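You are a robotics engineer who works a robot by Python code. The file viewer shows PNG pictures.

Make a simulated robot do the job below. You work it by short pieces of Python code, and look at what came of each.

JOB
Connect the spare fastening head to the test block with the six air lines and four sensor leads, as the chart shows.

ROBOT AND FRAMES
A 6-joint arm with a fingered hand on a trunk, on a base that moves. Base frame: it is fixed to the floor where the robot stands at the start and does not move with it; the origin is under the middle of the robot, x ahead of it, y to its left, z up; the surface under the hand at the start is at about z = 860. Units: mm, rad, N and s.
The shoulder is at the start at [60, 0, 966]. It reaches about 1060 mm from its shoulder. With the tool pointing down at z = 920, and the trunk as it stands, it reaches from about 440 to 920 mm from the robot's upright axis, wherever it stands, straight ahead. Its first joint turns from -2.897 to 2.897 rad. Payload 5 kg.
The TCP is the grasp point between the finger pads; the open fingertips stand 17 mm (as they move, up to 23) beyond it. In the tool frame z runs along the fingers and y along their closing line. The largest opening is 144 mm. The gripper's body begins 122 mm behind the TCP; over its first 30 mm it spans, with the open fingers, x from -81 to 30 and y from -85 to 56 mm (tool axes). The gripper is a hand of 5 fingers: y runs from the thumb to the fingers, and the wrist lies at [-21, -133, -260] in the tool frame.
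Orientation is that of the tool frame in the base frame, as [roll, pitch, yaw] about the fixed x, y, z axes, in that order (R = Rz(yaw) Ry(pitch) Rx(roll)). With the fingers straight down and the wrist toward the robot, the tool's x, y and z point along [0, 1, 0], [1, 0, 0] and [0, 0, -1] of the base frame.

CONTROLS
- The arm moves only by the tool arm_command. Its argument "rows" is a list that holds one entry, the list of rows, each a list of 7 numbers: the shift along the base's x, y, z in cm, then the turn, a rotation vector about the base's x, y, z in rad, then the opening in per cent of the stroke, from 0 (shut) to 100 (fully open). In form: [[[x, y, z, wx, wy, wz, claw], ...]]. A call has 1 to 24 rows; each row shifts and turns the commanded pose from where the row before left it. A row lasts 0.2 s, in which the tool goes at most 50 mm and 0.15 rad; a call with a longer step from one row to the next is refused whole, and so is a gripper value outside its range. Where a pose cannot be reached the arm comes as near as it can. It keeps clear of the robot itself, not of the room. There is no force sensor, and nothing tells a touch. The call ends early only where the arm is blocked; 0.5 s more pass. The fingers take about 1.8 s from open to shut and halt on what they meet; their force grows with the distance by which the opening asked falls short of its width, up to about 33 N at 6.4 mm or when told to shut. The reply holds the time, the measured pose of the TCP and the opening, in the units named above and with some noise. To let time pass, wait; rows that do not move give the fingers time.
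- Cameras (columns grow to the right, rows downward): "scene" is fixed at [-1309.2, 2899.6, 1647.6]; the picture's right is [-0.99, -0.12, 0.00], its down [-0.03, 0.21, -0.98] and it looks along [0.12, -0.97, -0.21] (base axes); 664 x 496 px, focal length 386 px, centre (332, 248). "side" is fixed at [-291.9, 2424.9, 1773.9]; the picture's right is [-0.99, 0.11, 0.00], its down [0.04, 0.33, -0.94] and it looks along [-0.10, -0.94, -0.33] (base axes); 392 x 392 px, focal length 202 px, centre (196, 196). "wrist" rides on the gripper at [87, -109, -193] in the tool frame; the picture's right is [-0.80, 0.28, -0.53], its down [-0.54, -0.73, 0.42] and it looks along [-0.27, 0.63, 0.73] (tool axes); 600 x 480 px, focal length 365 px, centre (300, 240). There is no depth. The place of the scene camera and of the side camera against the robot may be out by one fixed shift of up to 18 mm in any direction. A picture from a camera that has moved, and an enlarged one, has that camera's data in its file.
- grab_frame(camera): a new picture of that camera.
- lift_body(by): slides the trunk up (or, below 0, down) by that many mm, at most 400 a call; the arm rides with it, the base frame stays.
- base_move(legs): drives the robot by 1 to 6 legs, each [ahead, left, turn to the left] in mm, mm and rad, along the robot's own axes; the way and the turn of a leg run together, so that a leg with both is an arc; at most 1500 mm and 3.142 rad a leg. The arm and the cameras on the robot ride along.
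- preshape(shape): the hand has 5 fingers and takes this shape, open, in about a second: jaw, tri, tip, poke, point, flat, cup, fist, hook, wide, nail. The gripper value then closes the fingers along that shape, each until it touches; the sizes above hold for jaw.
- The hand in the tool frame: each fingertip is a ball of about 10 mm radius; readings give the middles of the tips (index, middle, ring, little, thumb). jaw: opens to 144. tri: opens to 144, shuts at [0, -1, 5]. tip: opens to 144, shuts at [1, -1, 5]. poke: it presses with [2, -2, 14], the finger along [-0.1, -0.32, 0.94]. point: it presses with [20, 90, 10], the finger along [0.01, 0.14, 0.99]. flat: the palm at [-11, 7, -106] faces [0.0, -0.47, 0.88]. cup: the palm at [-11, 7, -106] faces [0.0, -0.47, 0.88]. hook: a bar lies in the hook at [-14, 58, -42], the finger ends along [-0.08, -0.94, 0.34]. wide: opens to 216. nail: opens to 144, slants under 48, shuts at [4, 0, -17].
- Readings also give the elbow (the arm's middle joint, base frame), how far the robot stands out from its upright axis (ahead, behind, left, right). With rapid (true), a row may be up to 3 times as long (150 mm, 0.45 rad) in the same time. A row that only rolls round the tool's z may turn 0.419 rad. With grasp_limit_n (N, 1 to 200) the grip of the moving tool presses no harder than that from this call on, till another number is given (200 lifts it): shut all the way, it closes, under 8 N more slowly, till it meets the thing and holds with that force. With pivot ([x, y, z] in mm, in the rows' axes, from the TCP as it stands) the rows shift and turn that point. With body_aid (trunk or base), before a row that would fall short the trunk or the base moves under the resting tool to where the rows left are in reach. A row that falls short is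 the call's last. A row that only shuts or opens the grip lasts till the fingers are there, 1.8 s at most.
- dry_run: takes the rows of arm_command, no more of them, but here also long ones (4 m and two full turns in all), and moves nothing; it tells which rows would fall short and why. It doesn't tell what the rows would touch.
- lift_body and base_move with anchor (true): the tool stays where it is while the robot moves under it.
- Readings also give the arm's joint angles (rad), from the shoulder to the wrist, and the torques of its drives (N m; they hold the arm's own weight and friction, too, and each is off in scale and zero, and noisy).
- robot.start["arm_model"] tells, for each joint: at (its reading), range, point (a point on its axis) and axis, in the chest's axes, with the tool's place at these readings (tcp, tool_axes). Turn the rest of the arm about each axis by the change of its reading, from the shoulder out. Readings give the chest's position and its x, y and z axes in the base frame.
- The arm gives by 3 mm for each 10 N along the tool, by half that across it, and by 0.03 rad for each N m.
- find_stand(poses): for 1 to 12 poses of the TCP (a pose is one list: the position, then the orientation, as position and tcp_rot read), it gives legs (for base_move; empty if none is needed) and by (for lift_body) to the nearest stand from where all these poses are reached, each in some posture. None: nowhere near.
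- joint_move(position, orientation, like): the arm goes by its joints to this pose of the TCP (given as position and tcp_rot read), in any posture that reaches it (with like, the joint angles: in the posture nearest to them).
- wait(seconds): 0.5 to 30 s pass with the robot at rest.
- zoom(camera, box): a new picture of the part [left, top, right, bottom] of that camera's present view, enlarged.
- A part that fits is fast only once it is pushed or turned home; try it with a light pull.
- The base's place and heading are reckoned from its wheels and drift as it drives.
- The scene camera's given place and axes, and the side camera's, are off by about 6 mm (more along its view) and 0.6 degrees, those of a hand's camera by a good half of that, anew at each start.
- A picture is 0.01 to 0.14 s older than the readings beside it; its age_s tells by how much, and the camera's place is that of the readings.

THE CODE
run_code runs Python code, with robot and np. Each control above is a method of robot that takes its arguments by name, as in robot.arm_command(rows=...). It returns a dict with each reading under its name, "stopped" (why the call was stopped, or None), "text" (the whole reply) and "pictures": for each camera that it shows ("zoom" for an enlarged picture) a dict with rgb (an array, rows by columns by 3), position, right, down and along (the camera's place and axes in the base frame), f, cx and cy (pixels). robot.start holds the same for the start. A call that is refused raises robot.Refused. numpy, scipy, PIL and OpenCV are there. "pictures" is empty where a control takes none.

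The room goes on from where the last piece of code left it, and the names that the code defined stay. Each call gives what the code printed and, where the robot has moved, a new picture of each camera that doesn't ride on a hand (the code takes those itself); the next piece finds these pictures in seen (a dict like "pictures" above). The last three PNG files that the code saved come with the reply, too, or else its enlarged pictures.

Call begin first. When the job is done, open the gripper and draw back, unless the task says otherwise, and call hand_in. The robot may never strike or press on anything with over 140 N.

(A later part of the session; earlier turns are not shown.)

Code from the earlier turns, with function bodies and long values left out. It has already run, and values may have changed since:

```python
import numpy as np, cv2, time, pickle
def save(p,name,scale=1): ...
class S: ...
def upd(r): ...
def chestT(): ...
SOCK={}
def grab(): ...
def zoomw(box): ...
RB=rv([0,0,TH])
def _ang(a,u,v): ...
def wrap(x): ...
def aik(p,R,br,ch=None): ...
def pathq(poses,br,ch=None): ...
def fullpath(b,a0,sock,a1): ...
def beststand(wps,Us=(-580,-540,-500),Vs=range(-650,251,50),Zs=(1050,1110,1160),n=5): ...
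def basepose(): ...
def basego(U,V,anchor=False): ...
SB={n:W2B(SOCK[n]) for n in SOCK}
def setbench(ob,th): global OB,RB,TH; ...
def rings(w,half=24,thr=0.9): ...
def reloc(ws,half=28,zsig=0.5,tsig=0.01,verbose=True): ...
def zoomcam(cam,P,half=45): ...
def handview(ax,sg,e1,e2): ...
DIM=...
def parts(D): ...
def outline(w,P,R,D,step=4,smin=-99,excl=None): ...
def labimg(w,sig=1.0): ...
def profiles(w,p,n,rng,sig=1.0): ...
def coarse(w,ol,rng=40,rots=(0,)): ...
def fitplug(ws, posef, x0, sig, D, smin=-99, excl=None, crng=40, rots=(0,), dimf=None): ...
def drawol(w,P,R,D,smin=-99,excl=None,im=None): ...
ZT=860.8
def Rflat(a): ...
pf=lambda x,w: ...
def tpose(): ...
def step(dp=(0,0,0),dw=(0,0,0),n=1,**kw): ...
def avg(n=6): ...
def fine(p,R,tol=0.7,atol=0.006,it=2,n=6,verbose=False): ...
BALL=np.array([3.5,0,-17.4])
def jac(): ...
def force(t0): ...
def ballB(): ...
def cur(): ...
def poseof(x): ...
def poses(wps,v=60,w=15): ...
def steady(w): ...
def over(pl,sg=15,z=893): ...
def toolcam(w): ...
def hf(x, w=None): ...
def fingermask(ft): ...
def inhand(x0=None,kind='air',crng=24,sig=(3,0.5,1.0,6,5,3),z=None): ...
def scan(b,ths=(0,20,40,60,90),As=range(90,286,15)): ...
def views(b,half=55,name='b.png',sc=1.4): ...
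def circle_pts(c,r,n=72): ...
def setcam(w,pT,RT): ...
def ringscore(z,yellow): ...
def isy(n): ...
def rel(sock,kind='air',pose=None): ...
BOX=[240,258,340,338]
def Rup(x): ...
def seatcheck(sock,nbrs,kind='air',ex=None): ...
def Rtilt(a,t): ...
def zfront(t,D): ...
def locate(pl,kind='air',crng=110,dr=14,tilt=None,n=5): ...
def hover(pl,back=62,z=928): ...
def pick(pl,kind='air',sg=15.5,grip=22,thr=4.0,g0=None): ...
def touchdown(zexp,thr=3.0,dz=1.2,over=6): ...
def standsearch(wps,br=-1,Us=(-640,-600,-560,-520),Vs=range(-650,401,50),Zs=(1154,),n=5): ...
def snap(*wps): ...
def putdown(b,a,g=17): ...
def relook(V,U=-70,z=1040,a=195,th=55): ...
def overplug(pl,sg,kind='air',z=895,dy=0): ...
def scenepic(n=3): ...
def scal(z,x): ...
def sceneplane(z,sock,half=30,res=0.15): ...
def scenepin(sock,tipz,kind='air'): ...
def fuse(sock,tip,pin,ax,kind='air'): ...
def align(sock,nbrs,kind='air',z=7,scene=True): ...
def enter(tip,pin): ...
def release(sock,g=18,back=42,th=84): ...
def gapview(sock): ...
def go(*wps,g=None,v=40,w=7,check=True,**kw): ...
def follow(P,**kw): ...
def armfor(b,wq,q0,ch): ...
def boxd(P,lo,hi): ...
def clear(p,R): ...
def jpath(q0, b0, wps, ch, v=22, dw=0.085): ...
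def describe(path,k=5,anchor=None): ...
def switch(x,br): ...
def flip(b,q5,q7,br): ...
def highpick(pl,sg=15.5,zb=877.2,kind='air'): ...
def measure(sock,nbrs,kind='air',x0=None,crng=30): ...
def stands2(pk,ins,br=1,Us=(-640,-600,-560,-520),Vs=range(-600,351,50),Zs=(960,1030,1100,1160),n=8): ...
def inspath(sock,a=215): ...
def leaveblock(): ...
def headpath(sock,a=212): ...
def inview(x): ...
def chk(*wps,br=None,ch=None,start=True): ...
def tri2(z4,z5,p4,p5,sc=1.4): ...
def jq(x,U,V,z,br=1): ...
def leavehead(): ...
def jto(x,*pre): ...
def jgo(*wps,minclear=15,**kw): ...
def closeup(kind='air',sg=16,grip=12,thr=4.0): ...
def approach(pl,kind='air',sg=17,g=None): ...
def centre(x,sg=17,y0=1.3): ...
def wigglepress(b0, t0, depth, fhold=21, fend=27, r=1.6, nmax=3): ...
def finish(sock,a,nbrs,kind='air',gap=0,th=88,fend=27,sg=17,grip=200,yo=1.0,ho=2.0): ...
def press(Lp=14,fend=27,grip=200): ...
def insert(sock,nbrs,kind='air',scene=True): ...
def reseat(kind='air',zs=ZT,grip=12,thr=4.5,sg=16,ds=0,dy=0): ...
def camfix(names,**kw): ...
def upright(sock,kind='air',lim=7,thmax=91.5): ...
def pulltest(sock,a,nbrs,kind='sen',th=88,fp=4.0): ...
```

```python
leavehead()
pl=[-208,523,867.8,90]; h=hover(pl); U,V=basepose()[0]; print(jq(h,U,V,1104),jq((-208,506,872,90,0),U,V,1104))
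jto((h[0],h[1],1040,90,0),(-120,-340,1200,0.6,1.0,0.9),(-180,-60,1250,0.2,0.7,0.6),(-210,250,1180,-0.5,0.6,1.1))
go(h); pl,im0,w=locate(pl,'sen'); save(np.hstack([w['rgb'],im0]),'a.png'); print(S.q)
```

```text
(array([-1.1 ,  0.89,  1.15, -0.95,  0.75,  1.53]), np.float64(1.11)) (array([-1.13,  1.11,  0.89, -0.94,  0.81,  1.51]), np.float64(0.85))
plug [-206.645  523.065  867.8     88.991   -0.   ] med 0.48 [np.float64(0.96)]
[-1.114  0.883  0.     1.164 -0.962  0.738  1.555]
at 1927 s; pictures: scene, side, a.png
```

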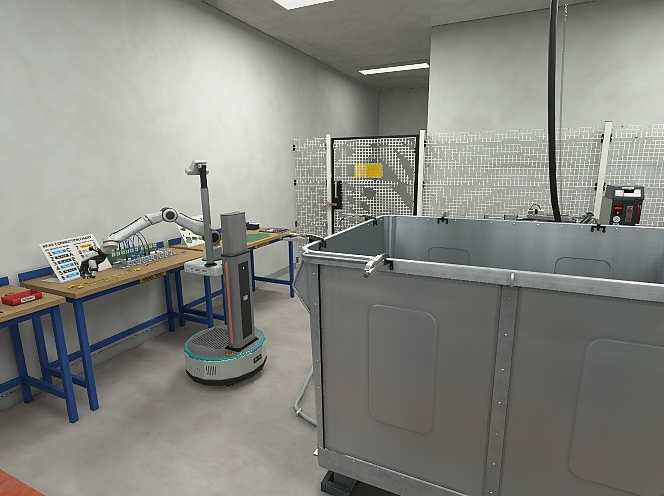

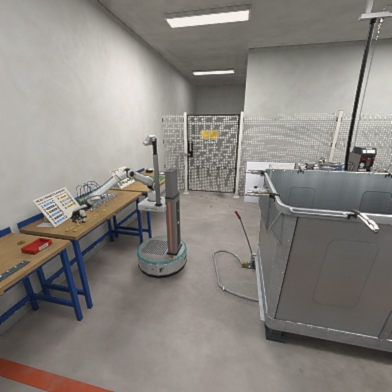

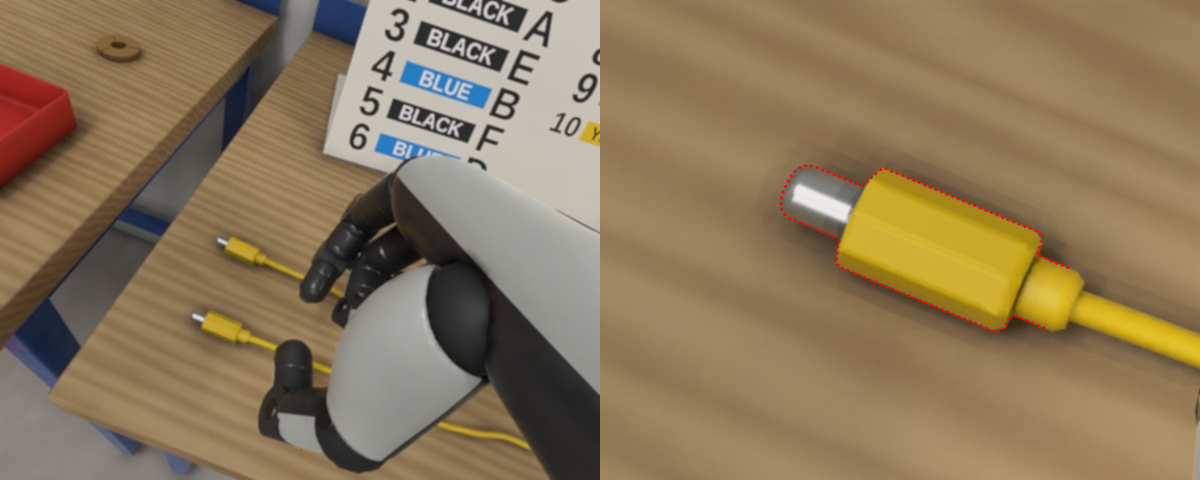

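```python
def approach(pl,kind='air',sg=17,g=None,th=None):
    d=np.array([np.cos(np.radians(pl[3])),np.sin(np.radians(pl[3]))]); t=pl[4] if len(pl)>4 else 0
    if th is None: th=np.clip(t,0,20)*0.8
    S.g=g or (16 if kind=='air' else 17); step()
    b=np.r_[pl[:2]-sg*d,886,pl[3],th]; go((*b[:2],905,*b[3:]),b,v=15); print('over',fine(*poseof(b),n=4,it=1,tol=1.0)[0]); avg(2)
    x,im=inhand([sg,1.8,-(ballB()[2]-ZT-DIM[kind]['af']/2),t-th,0,0],kind,crng=60,sig=(4,4,0.3,3,10,10)); return x,np.hstack([steady(grab())['rgb'],im])
x,im=approach(pl,'sen',sg=16,th=-3); centre(x,15.5); im2=closeup('sen',sg=16); save(np.hstack([im[:,600:],im2]),'a.png'); print(S.q)
wps=[(-205,450,1060,-0.85,0.7,1.55),(-205,330,1260,-0.3,0.55,1.15),(-200,200,1395,0.4,0.6,0.5),(-190,40,1388,0.8,0.65,0.15)]
describe(jpath(S.q,ballB(),wps,chestT()),5)
```

```text
over [0.021 0.818 0.014]
inhand [ 15.191  -0.053 -18.261   1.754   0.587   4.453] med 0.15 [np.float64(0.82)] ymid 1.0 w 24.7 tip px [116.183 349.98 ]
touch  [876.2 874.9 F-0.6] [874.8 874.3 F-0.2] [873.4 872.4 F-1.1] [872.0 872.5 F2.0] [870.6 872.7 F5.1]
grip 9.9 9.1
inhand [15.623  3.008 -5.33   1.426  3.862  4.028] med 0.37 [np.float64(0.8)] ymid 1.6 w 7.8 tip px [117.82 325.61]
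[-1.136  1.049  0.     0.944 -0.941  0.763  1.566]
[-205.  500.  919.] pin [0.02 1.   0.06] y [ 1.   -0.02 -0.01] q [-1.13  1.    0.99 -0.93  0.76  1.56] table 47 
[-205.  464. 1020.] pin [0.03 0.99 0.14] y [ 1.   -0.03 -0.01] q [-1.1   0.75  1.2  -0.87  0.72  1.55] table 147 
[-205.  417. 1115.] pin [0.04 0.97 0.23] y [ 1.   -0.03 -0.05] q [-1.04  0.51  1.37 -0.7   0.66  1.44] table 240 
[-205.  363. 1205.] pin [0.03 0.93 0.35] y [ 1.   -0.01 -0.07] q [-0.95  0.29  1.5  -0.45  0.59  1.26] table 319 
[-204.  301. 1290.] pin [0.03 0.88 0.48] y [ 1.    0.01 -0.07] q [-0.84  0.09  1.6  -0.14  0.56  1.01] table 392 
[-201.  229. 1365.] pin [0.02 0.8  0.59] y [ 1.    0.03 -0.06] q [-0.69 -0.08  1.68  0.24  0.59  0.64] head 433 
[-196.  140. 1392.] pin [0.06 0.74 0.68] y [ 1.   -0.03 -0.06] q [-0.5  -0.25  1.83  0.55  0.62  0.37] head 444 
[-190.   40. 1388.] pin [0.15 0.66 0.74] y [ 0.99 -0.15 -0.06] q [-0.28 -0.4   2.02  0.8   0.65  0.15] head 435 
[-190.   40. 1388.] pin [0.15 0.66 0.74] y [ 0.99 -0.15 -0.06] q [-0.28 -0.4   2.02  0.8   0.65  0.15] head 435
at 1946 s; pictures: scene, side, a.png
```

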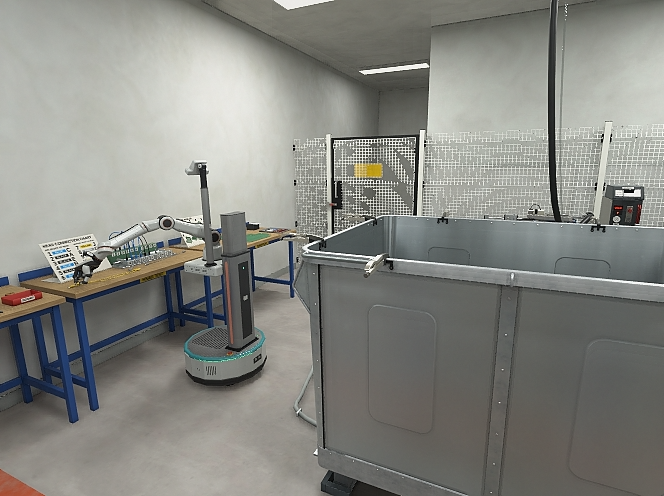

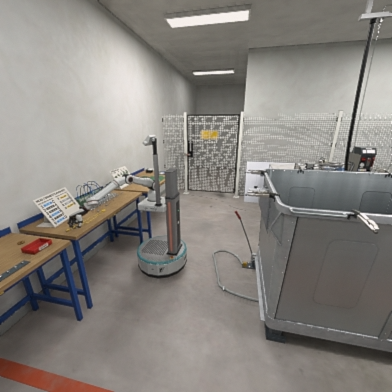

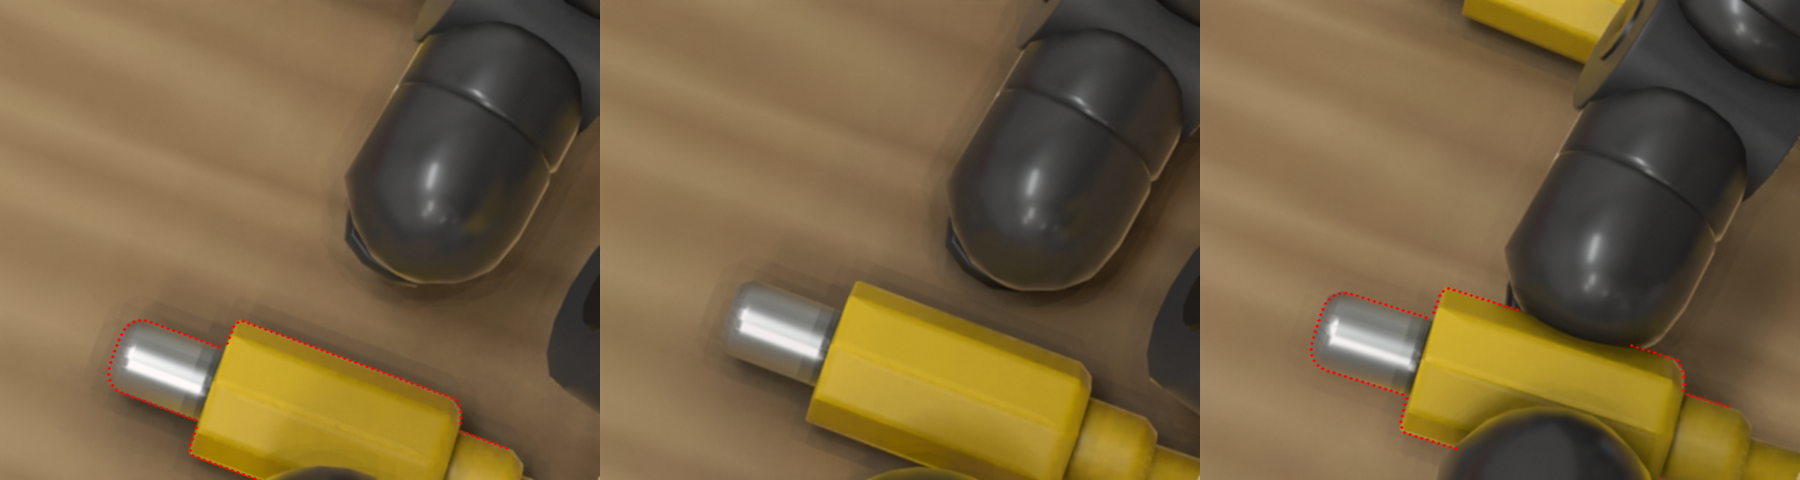

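```python
wps[-1]=(-192,10,1388,0.8,0.65,0.12)
jgo(*wps[:3]); upd(robot.wait(seconds=1)); jgo(wps[3]); upd(robot.wait(seconds=5))
x,im=inhand(S.hx,'sen',crng=40,sig=(3,1,1,15,6,20))
z4,z5=views((-150,0,930),45)
```

```text
inhand [16.299  1.65  -6.778 -4.833 -1.444 10.837] med 0.43 [np.float64(0.89)] ymid 2.1 w 6.6 tip px [119.724 304.619]
at 1964 s; pictures: scene, side, b.png
```

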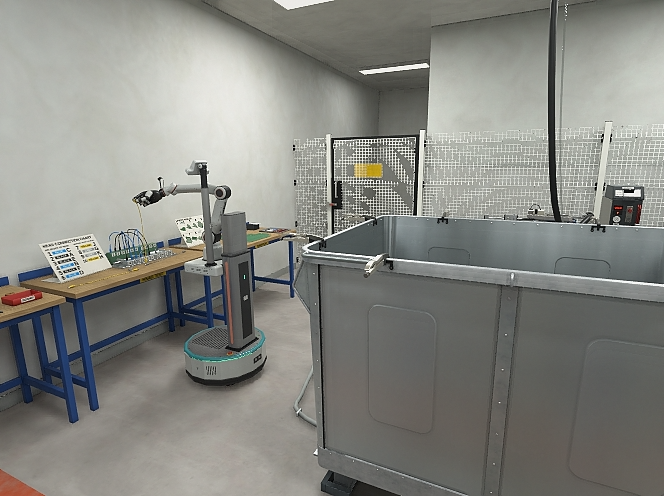

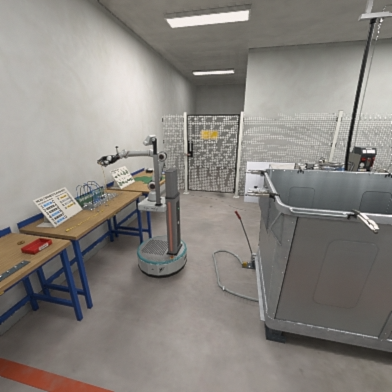

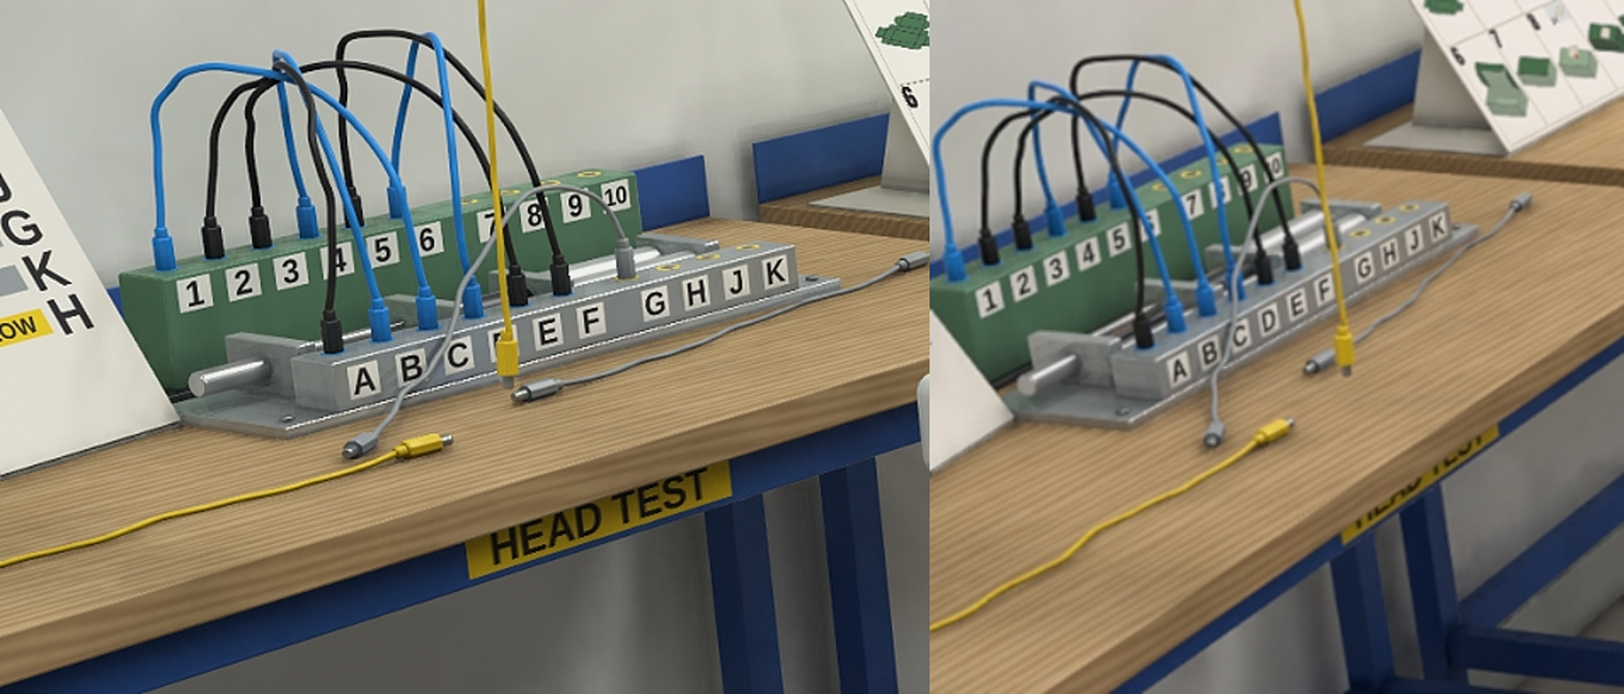

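```python
print('A',tri2(z4,z5,(334,352),(1144,348)),'tip',tri2(z4,z5,(508,388),(1346,376)))
q1=aik(*poseof(np.array((-15,-316,995,212,85),float)),1); print(q1)
wps=[(-192,10,1350,0.8,0.65,0.1),(-178,-15,1288,0.8,0.62,0.15),(-140,-80,1230,0.75,0.65,0.55),(-100,-145,1200,0.65,0.78,1.05),(-65,-225,1130,0.55,1.1,1.6),(-35,-290,1035,0.58,1.5,2.0),(-15,-316,995,*q1[4:])]
jgo(wps[0]); step(); jgo(wps[1]); step(); step(); jgo(*wps[2:5]); step()
z4,z5=views((-100,-130,980),55,'a.png')
jgo(*wps[5:]); avg(3)
x,im=inhand(S.hx,'sen',crng=40,sig=(3,1,1,15,6,20))
z4,z5=views((-100,-130,930),45)
```

```text
A [ -6.67   -4.128 913.019] tip [-220.547   16.626  912.201]
[0.479 0.703 0.    1.556 0.639 1.788 2.156]
inhand [16.466  2.092 -6.537 -2.6   -1.932 11.559] med 0.35 [np.float64(0.91)] ymid 2.1 w 4.7 tip px [116.509 307.589]
at 1980 s; pictures: scene, side, a.png, b.png
```

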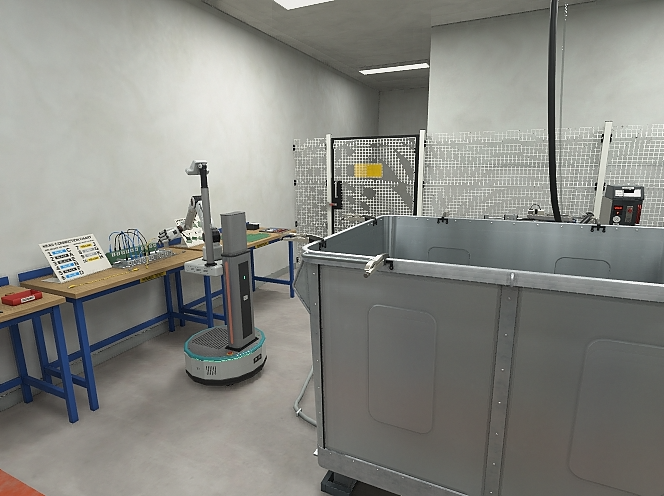

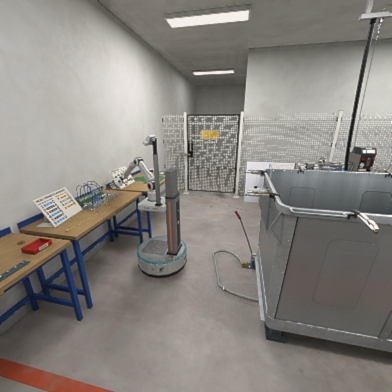

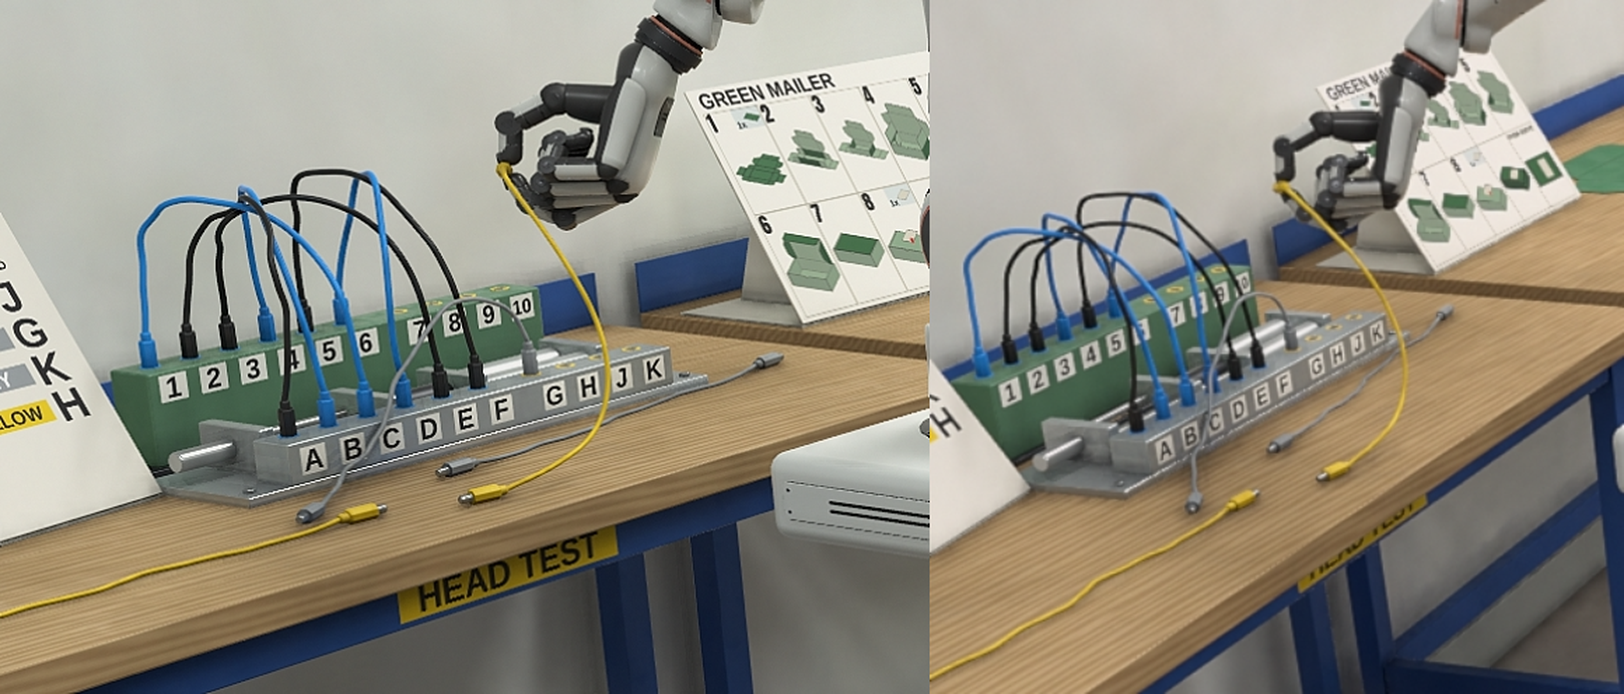

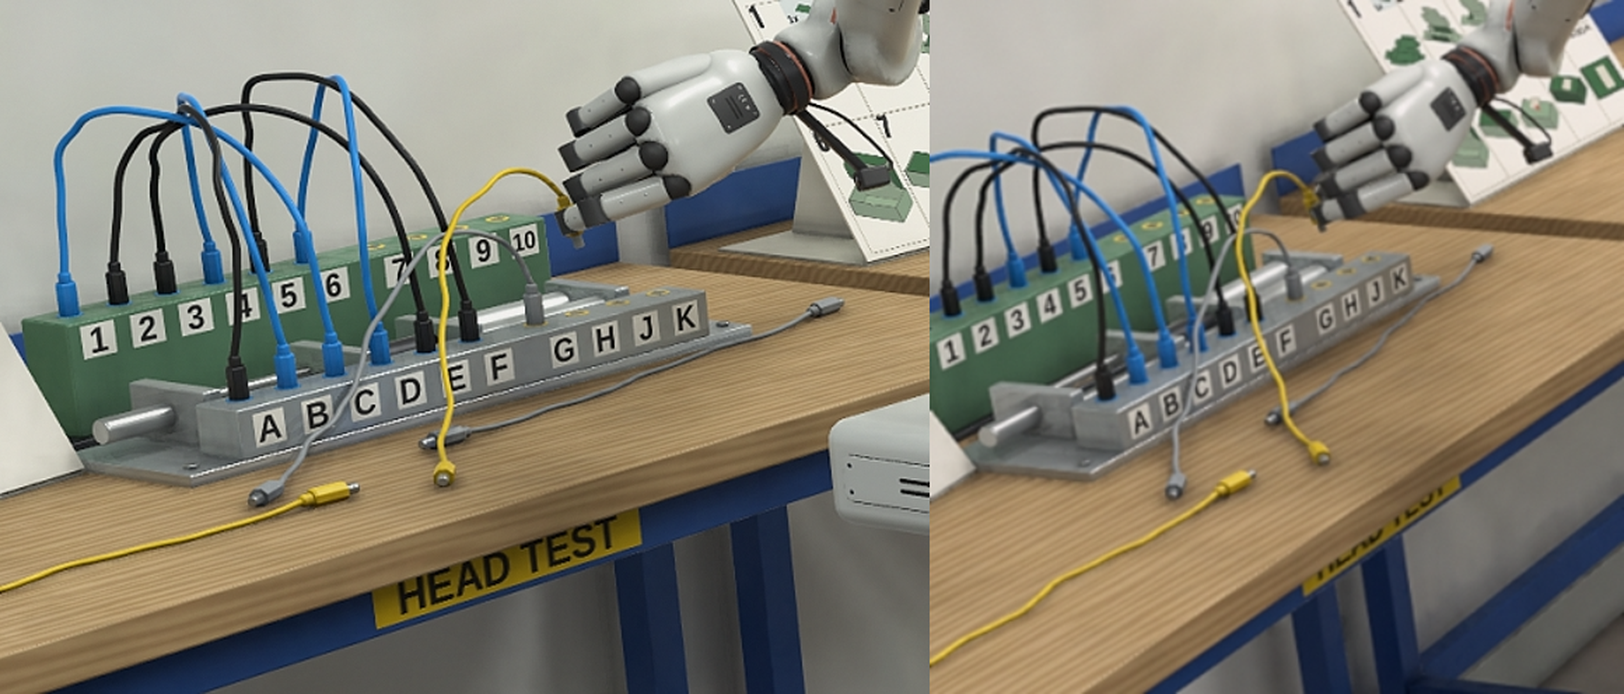

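```python
s=SB['H']; go((s[0]-3,s[1]-3,s[2]+66,213,90),v=20)
ok=insert('H',['H','J','K'],'sen'); print(ok)
z4,z5=views((-100,-130,930),45)
```

```text
inhand [16.269  1.778 -7.228 -4.68  -0.798 10.621] med 0.35 [np.float64(0.88)] ymid 2.1 w 4.7 tip px [118.403 308.817]
camfix [('H', np.float32(0.92)), ('J', np.float32(0.93)), ('K', np.float32(0.94))] cam shift [0.316 0.165 0.93 ] rot [ 0.815  0.168 -2.388] med 0.26 bias 0.98
tip rel [ 2.766 -2.39  40.138] pinch axis pt [ 4.912 -1.53  67.309] tilt 4.9 axis [-0.079 -0.032 -0.996]
tip rel [ 2.766 -2.39  40.138] pinch axis pt [ 4.912 -1.53  67.309] tilt 4.9 axis [-0.079 -0.032 -0.996]
upright -> [212.834  91.417]
inhand [16.271  1.802 -7.176 -4.508 -0.908 10.589] med 0.31 [np.float64(0.88)] ymid 2.1 w 4.7 tip px [118.378 308.751]
camfix [('H', np.float32(0.91)), ('J', np.float32(0.91)), ('K', np.float32(0.93))] cam shift [-0.186  0.148  0.04 ] rot [ 0.203  0.459 -2.245] med 0.30 bias 0.98
tip rel [ 3.698 -1.389 39.54 ] pinch axis pt [ 4.915 -0.568 66.771] tilt 3.1 axis [-0.045 -0.03  -0.999]
tip rel [ 3.698 -1.389 39.54 ] pinch axis pt [ 4.915 -0.568 66.771] tilt 3.1 axis [-0.045 -0.03  -0.999]
inhand [16.27   1.726 -7.296 -4.148 -1.18   9.783] med 0.34 [np.float64(0.92)] ymid 2.1 w 4.7 tip px [118.533 308.487]
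camfix [('H', np.float32(0.77)), ('J', np.float32(0.77)), ('K', np.float32(0.84))] cam shift [0.109 0.88  0.096] rot [ 0.916  2.825 -1.05 ] med 0.35 bias 0.85
tip rel [-0.656  0.992  6.694] pinch axis pt [ 0.542  1.606 33.93 ] tilt 2.8 axis [-0.044 -0.023 -0.999]
scene: pin at 2.10 mm (score 15) along [-0.644 -0.765]
  range correction -2.7
inhand [16.441  2.106 -6.56  -2.515 -2.062  9.832] med 0.25 [np.float64(0.88)] ymid 2.1 w 4.7 tip px [116.715 307.757]
camfix [('H', np.float32(0.74)), ('J', np.float32(0.75)), ('K', np.float32(0.83))] cam shift [-0.444  0.172  0.454] rot [ 1.037  2.878 -1.523] med 0.37 bias 0.85
tip rel [1.646 1.616 5.67 ] pinch axis pt [ 2.425  1.453 33.099] tilt 1.7 axis [-0.028  0.006 -1.   ]
scene: pin at -1.80 mm (score 15) along [-0.644 -0.765]
  range correction -0.6
fused tip [1.356 1.121 5.67 ]
enter  [-2.1 F-0.4] [-3.2 F3.2] [-4.5 F4.0] [-7.5 F5.0] [-7.1 F8.0] w 5.3 ok True
wiggle  [-8.4 F9] [-8.8 F13] [-9.8 F17] [-12.3 F13] [-13.6 F16] [-14.0 F22] W (-13.9 -2,0,20) (-14.0 -5,-3,23) (-14.0 -9,-0,21) (-14.0 -6,1,21) (-14.0 -3,1,20) [-14.0 F25] [-15.1 F27]
w 2.6
True
at 2015 s; pictures: scene, side, a.png, c.png, b.png
```

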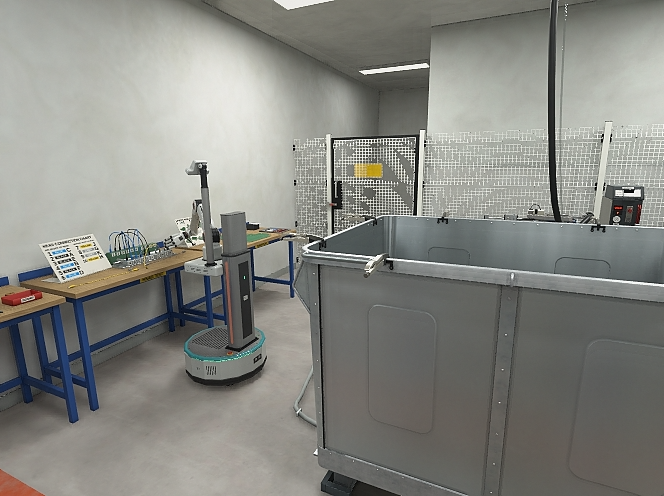

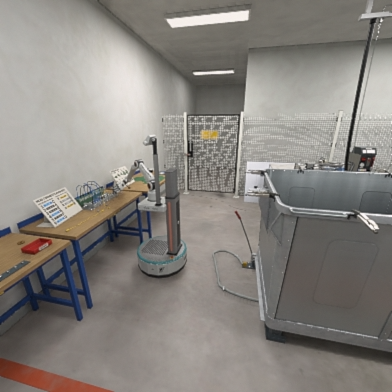

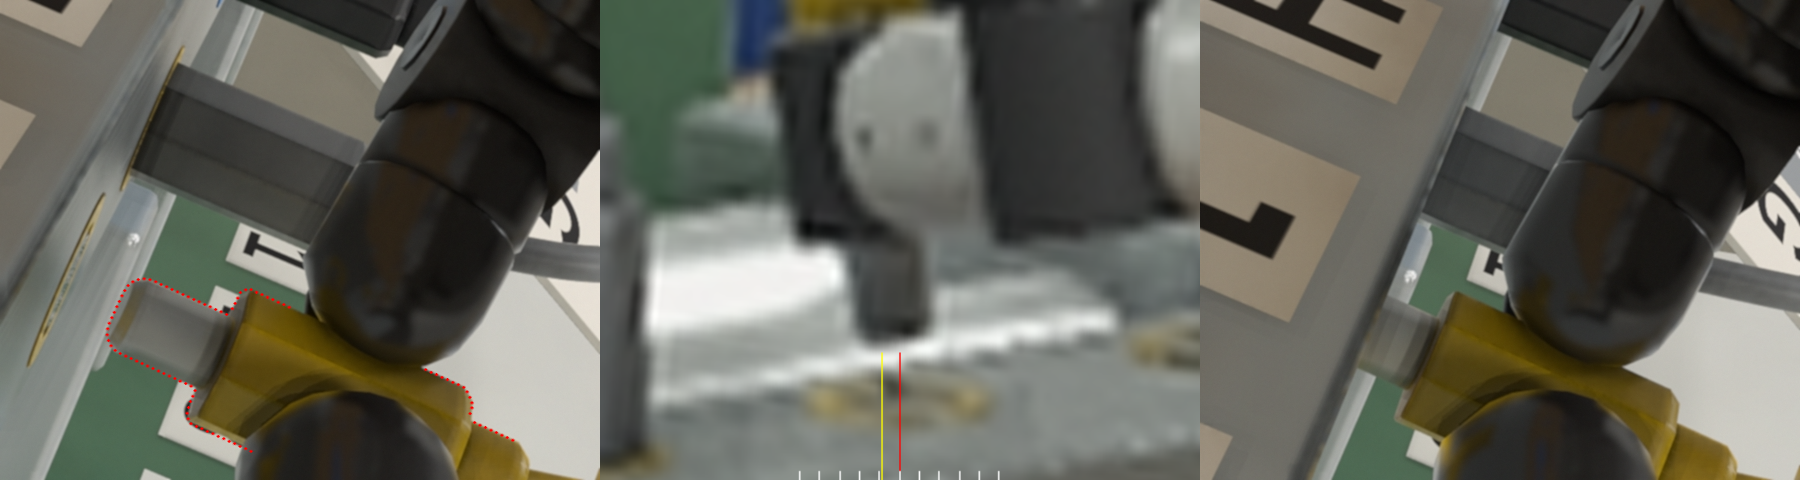

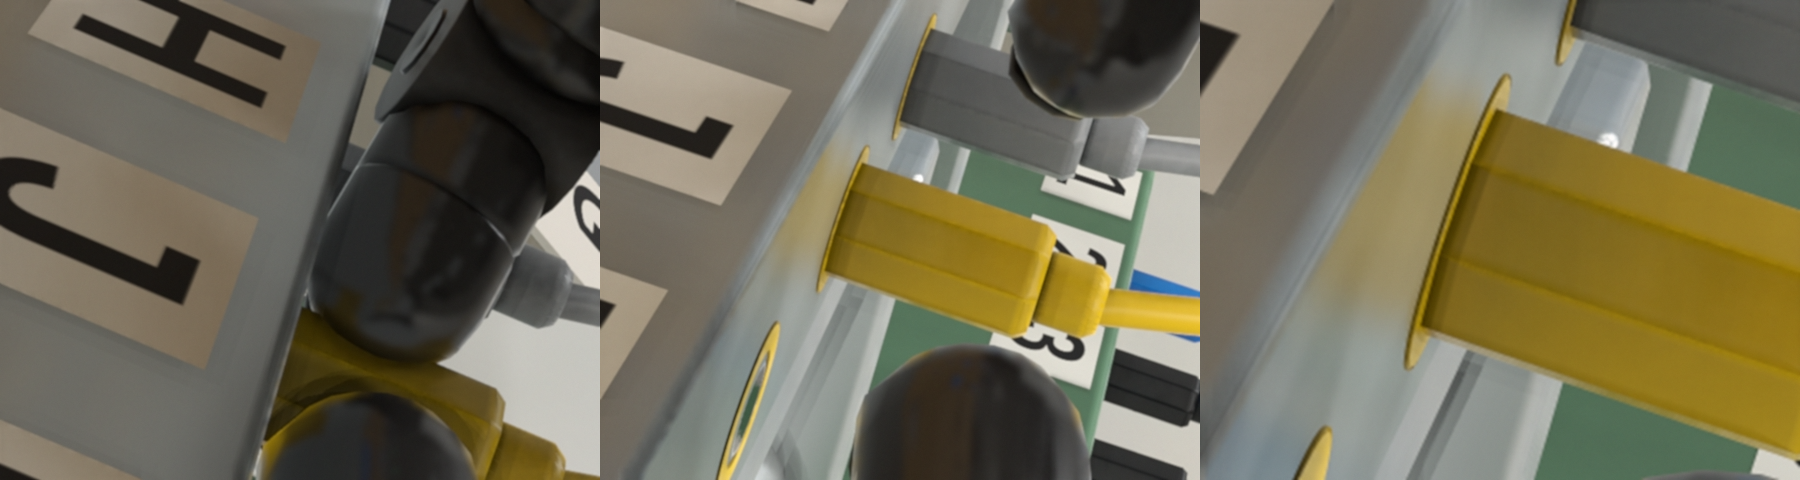

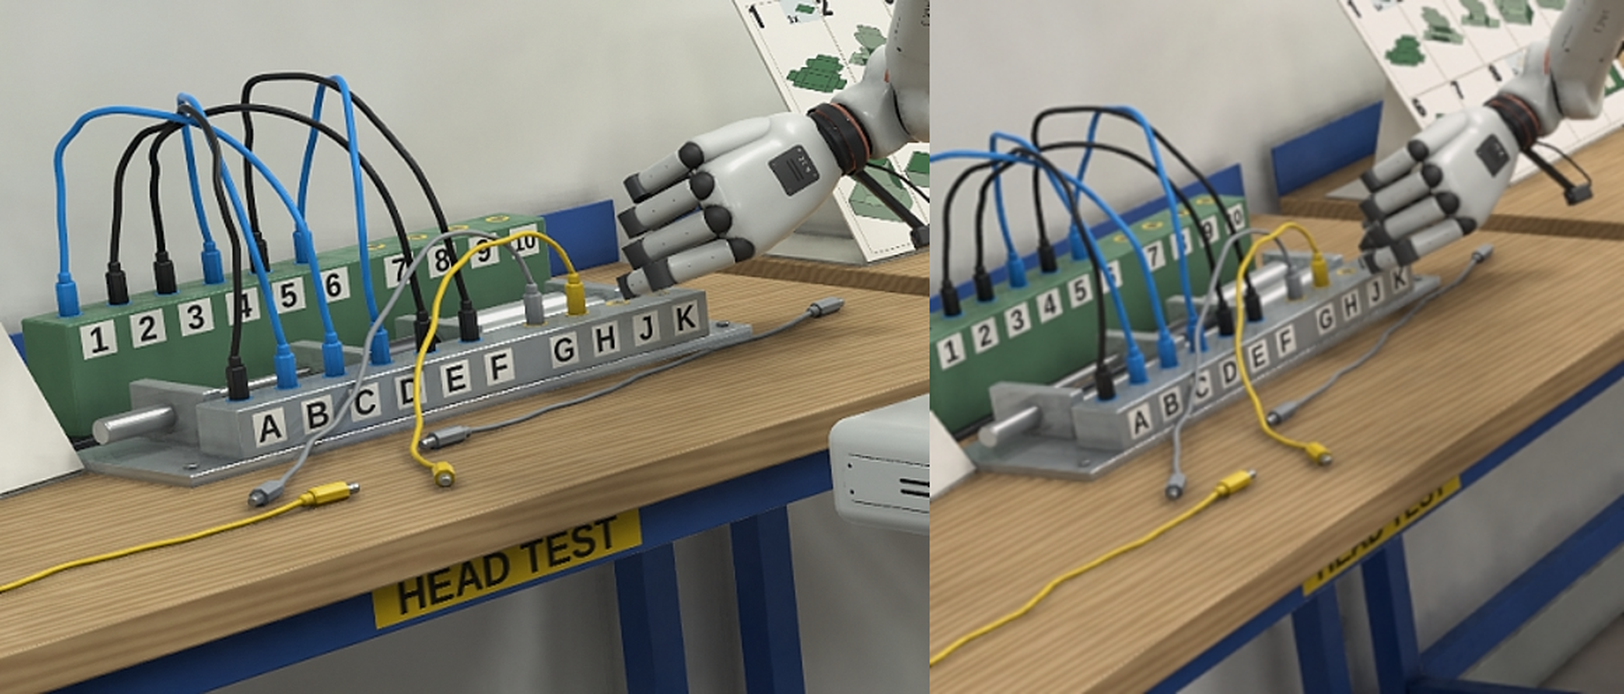

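```python
leavehead()
jgo((-120,-380,1200,0.55,1.05,0.9),(-180,-60,1250,0.2,0.7,0.6))
pl=[-137,533,867.8,87]; h=hover(pl); U,V=basepose()[0]; print(jq(h,U,V,1104),jq((-138,517,872,87,0),U,V,1104))
basego(-700,-170)
jto((h[0],h[1],1040,87,0),(-170,280,1180,-0.5,0.6,1.1))
go(h); pl,im0,w=locate(pl,'sen')
x,im=approach(pl,'sen',sg=16,th=-4); centre(x,16); im2=closeup('sen',sg=16); save(np.hstack([im[:,600:],im2]),'a.png'); print(S.q)
```

```text
(array([-1.04,  1.06,  0.84, -0.87,  0.87,  1.35]), np.float64(0.8)) None
base (array([-700.308, -173.296]), np.float64(-0.010789341076951953))
plug [-137.627  534.69   867.8     86.766   -0.   ] med 0.61 [np.float64(0.94)]
over [ 1.175 -0.351  0.804]
inhand [ 14.492  -0.164 -18.021   2.433   0.53    7.143] med 0.25 [np.float64(0.85)] ymid 0.2 w 22.6 tip px [122.834 350.988]
touch  [875.5 876.8 F-0.0] [874.1 874.6 F-0.5] [872.7 874.1 F0.7] [871.3 873.3 F1.4] [869.9 871.9 F4.1]
grip 9.8 9.3
inhand [15.332  2.919 -5.596  1.883  4.011  6.074] med 0.52 [np.float64(0.82)] ymid 1.8 w 8.2 tip px [120.231 327.674]
[-1.025  0.922  0.     1.18  -0.997  0.607  1.684]
at 2054 s; pictures: scene, side, a.png
```

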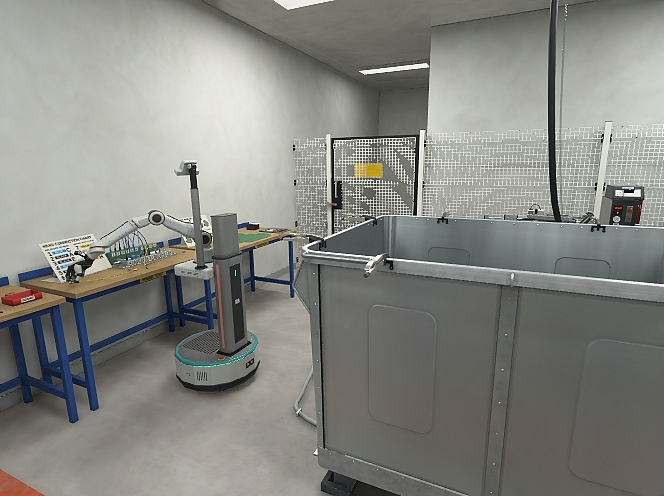

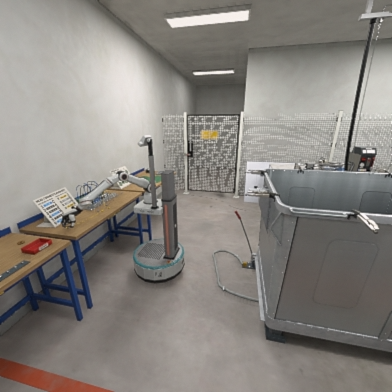

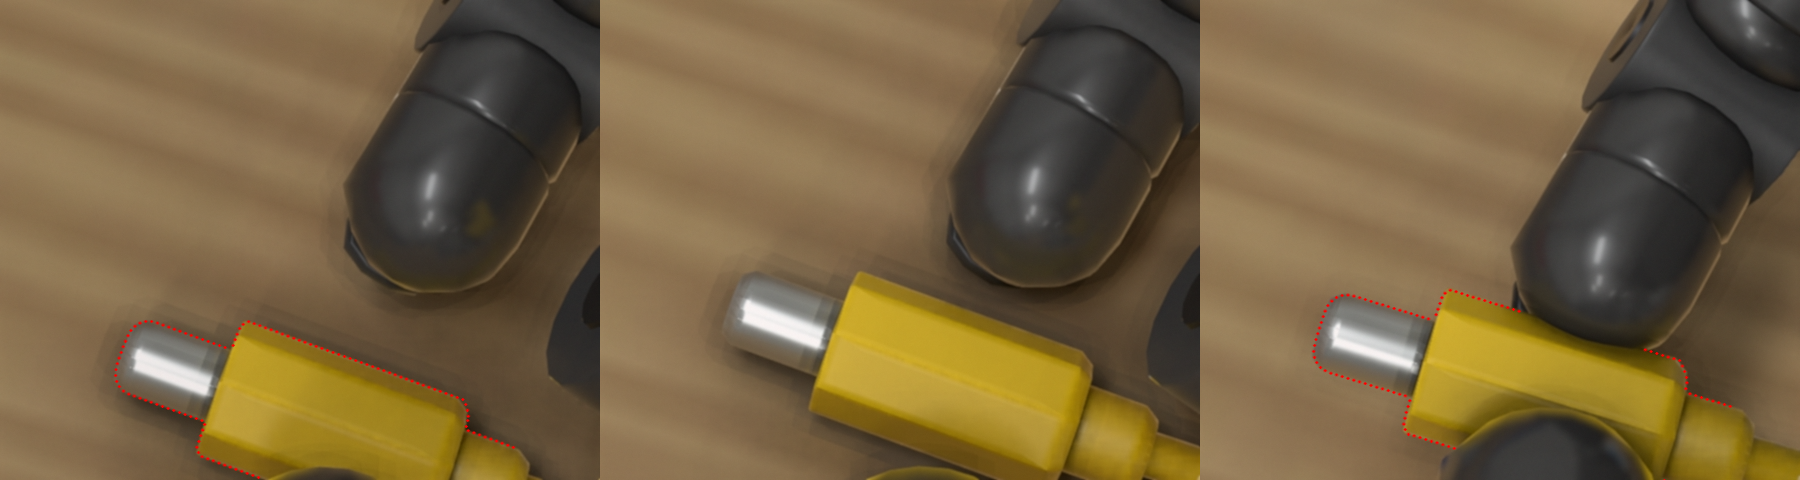

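```python
jgo((-165,460,1060,-0.85,0.6,1.55),(-195,350,1260,-0.3,0.55,1.15),(-215,230,1420,0.4,0.6,0.5),(-225,170,1425,0.8,0.62,0.15))
basego(-715,-250); upd(robot.wait(seconds=1)); basego(-720,-340); upd(robot.wait(seconds=1))
print(cur())
jgo((-225,-60,1425,0.8,0.65,0.12),(-197,-105,1390,0.8,0.65,0.12)); upd(robot.wait(seconds=12))
x,im=inhand(S.hx,'sen',crng=40,sig=(3,1,1,15,6,20))
z4,z5=views((-150,-100,930),45)
```

```text
base (array([-717.202, -246.154]), np.float64(-0.013789341076951955))
base (array([-723.438, -337.657]), np.float64(-0.02078934107695196))
[-242.296    2.642 1425.288   87.013  -48.483]
inhand [16.855  2.006 -7.209 -3.153 -1.365 11.72 ] med 0.35 [np.float64(0.91)] ymid 2.4 w 5.1 tip px [112.136 308.796]
at 2083 s; pictures: scene, side, b.png
```

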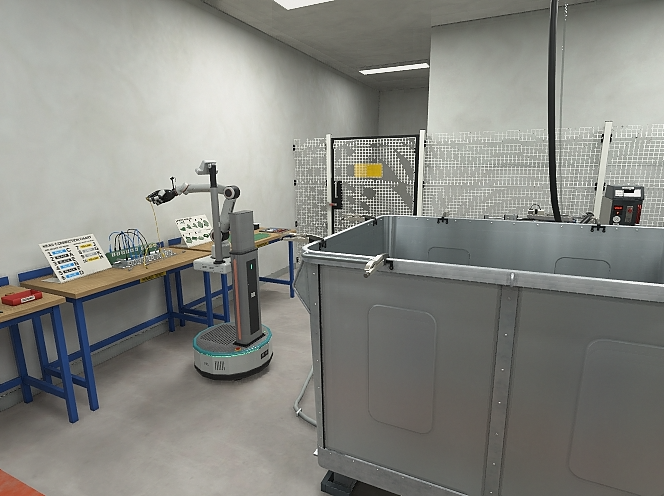

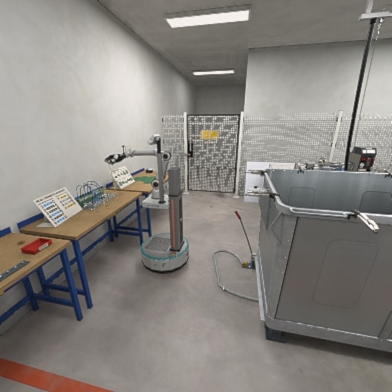

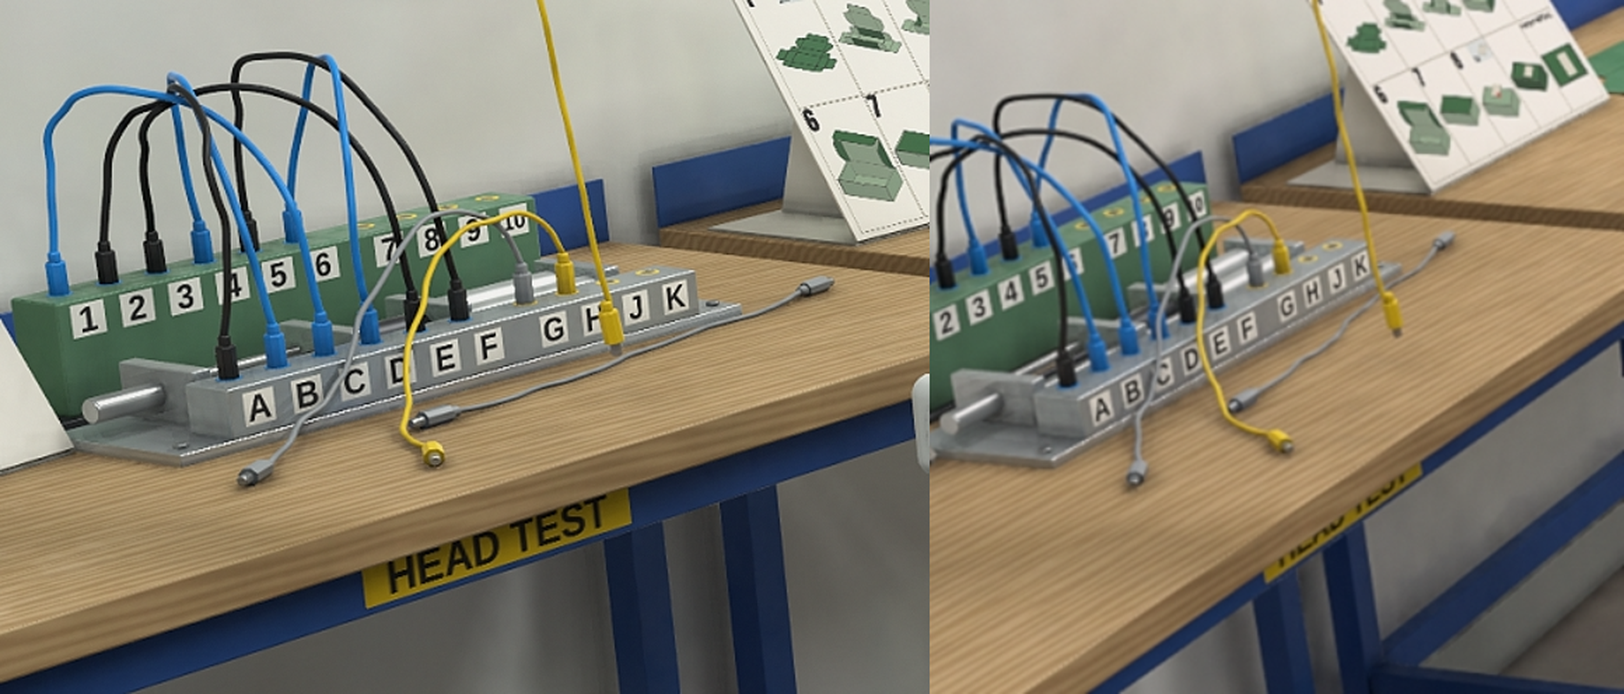

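```python
t=tri2(z4,z5,(618,356),(1397,336))-tri2(z4,z5,(229,378),(1067,385))+SB['A']; print('tip',t)
q1=aik(*poseof(np.array((-15,-358,995,212,85),float)),1); print(q1)
dx=np.clip(np.array([-200,-130])-t[:2],-25,25); print(dx)
b=np.array([-197,-105])+dx
wps=[(*b,1350,0.8,0.65,0.1),(*(b+[14,-25]),1288,0.8,0.62,0.15),(*(b+[50,-80]),1230,0.75,0.65,0.55),(-100,-235,1200,0.7,0.78,1.05),(-65,-290,1130,0.65,1.1,1.6),(-35,-340,1035,0.7,1.45,2.05),(-15,-358,995,*q1[4:])]
step(RB@np.r_[dx,0],n=6); upd(robot.wait(seconds=1.5))
jgo(wps[0]); step(); jgo(wps[1]); step(); step(); jgo(*wps[2:5]); step()
z4,z5=views((-100,-180,980),55,'a.png')
jgo(*wps[5:]); avg(3); w=steady(grab()); reloc([w])
x,im=inhand(S.hx,'sen',crng=40,sig=(3,1,1,15,6,20)); save(np.hstack([w['rgb'],im]),'c.png')
z4,z5=views((-100,-180,930),45)
```

```text
tip [-221.818 -167.773  913.399]
[0.408 0.681 0.    1.592 0.716 1.714 2.194]
[21.818 25.   ]
reloc ['J', 'K'] shift [-2.23  -1.055  0.116] dth 0.0016 rms px 0.08
inhand [16.756  2.115 -7.551 -5.583  0.869 12.563] med 0.43 [np.float64(0.86)] ymid 1.8 w 4.5 tip px [111.627 313.182]
at 2103 s; pictures: scene, side, a.png, c.png, b.png
```

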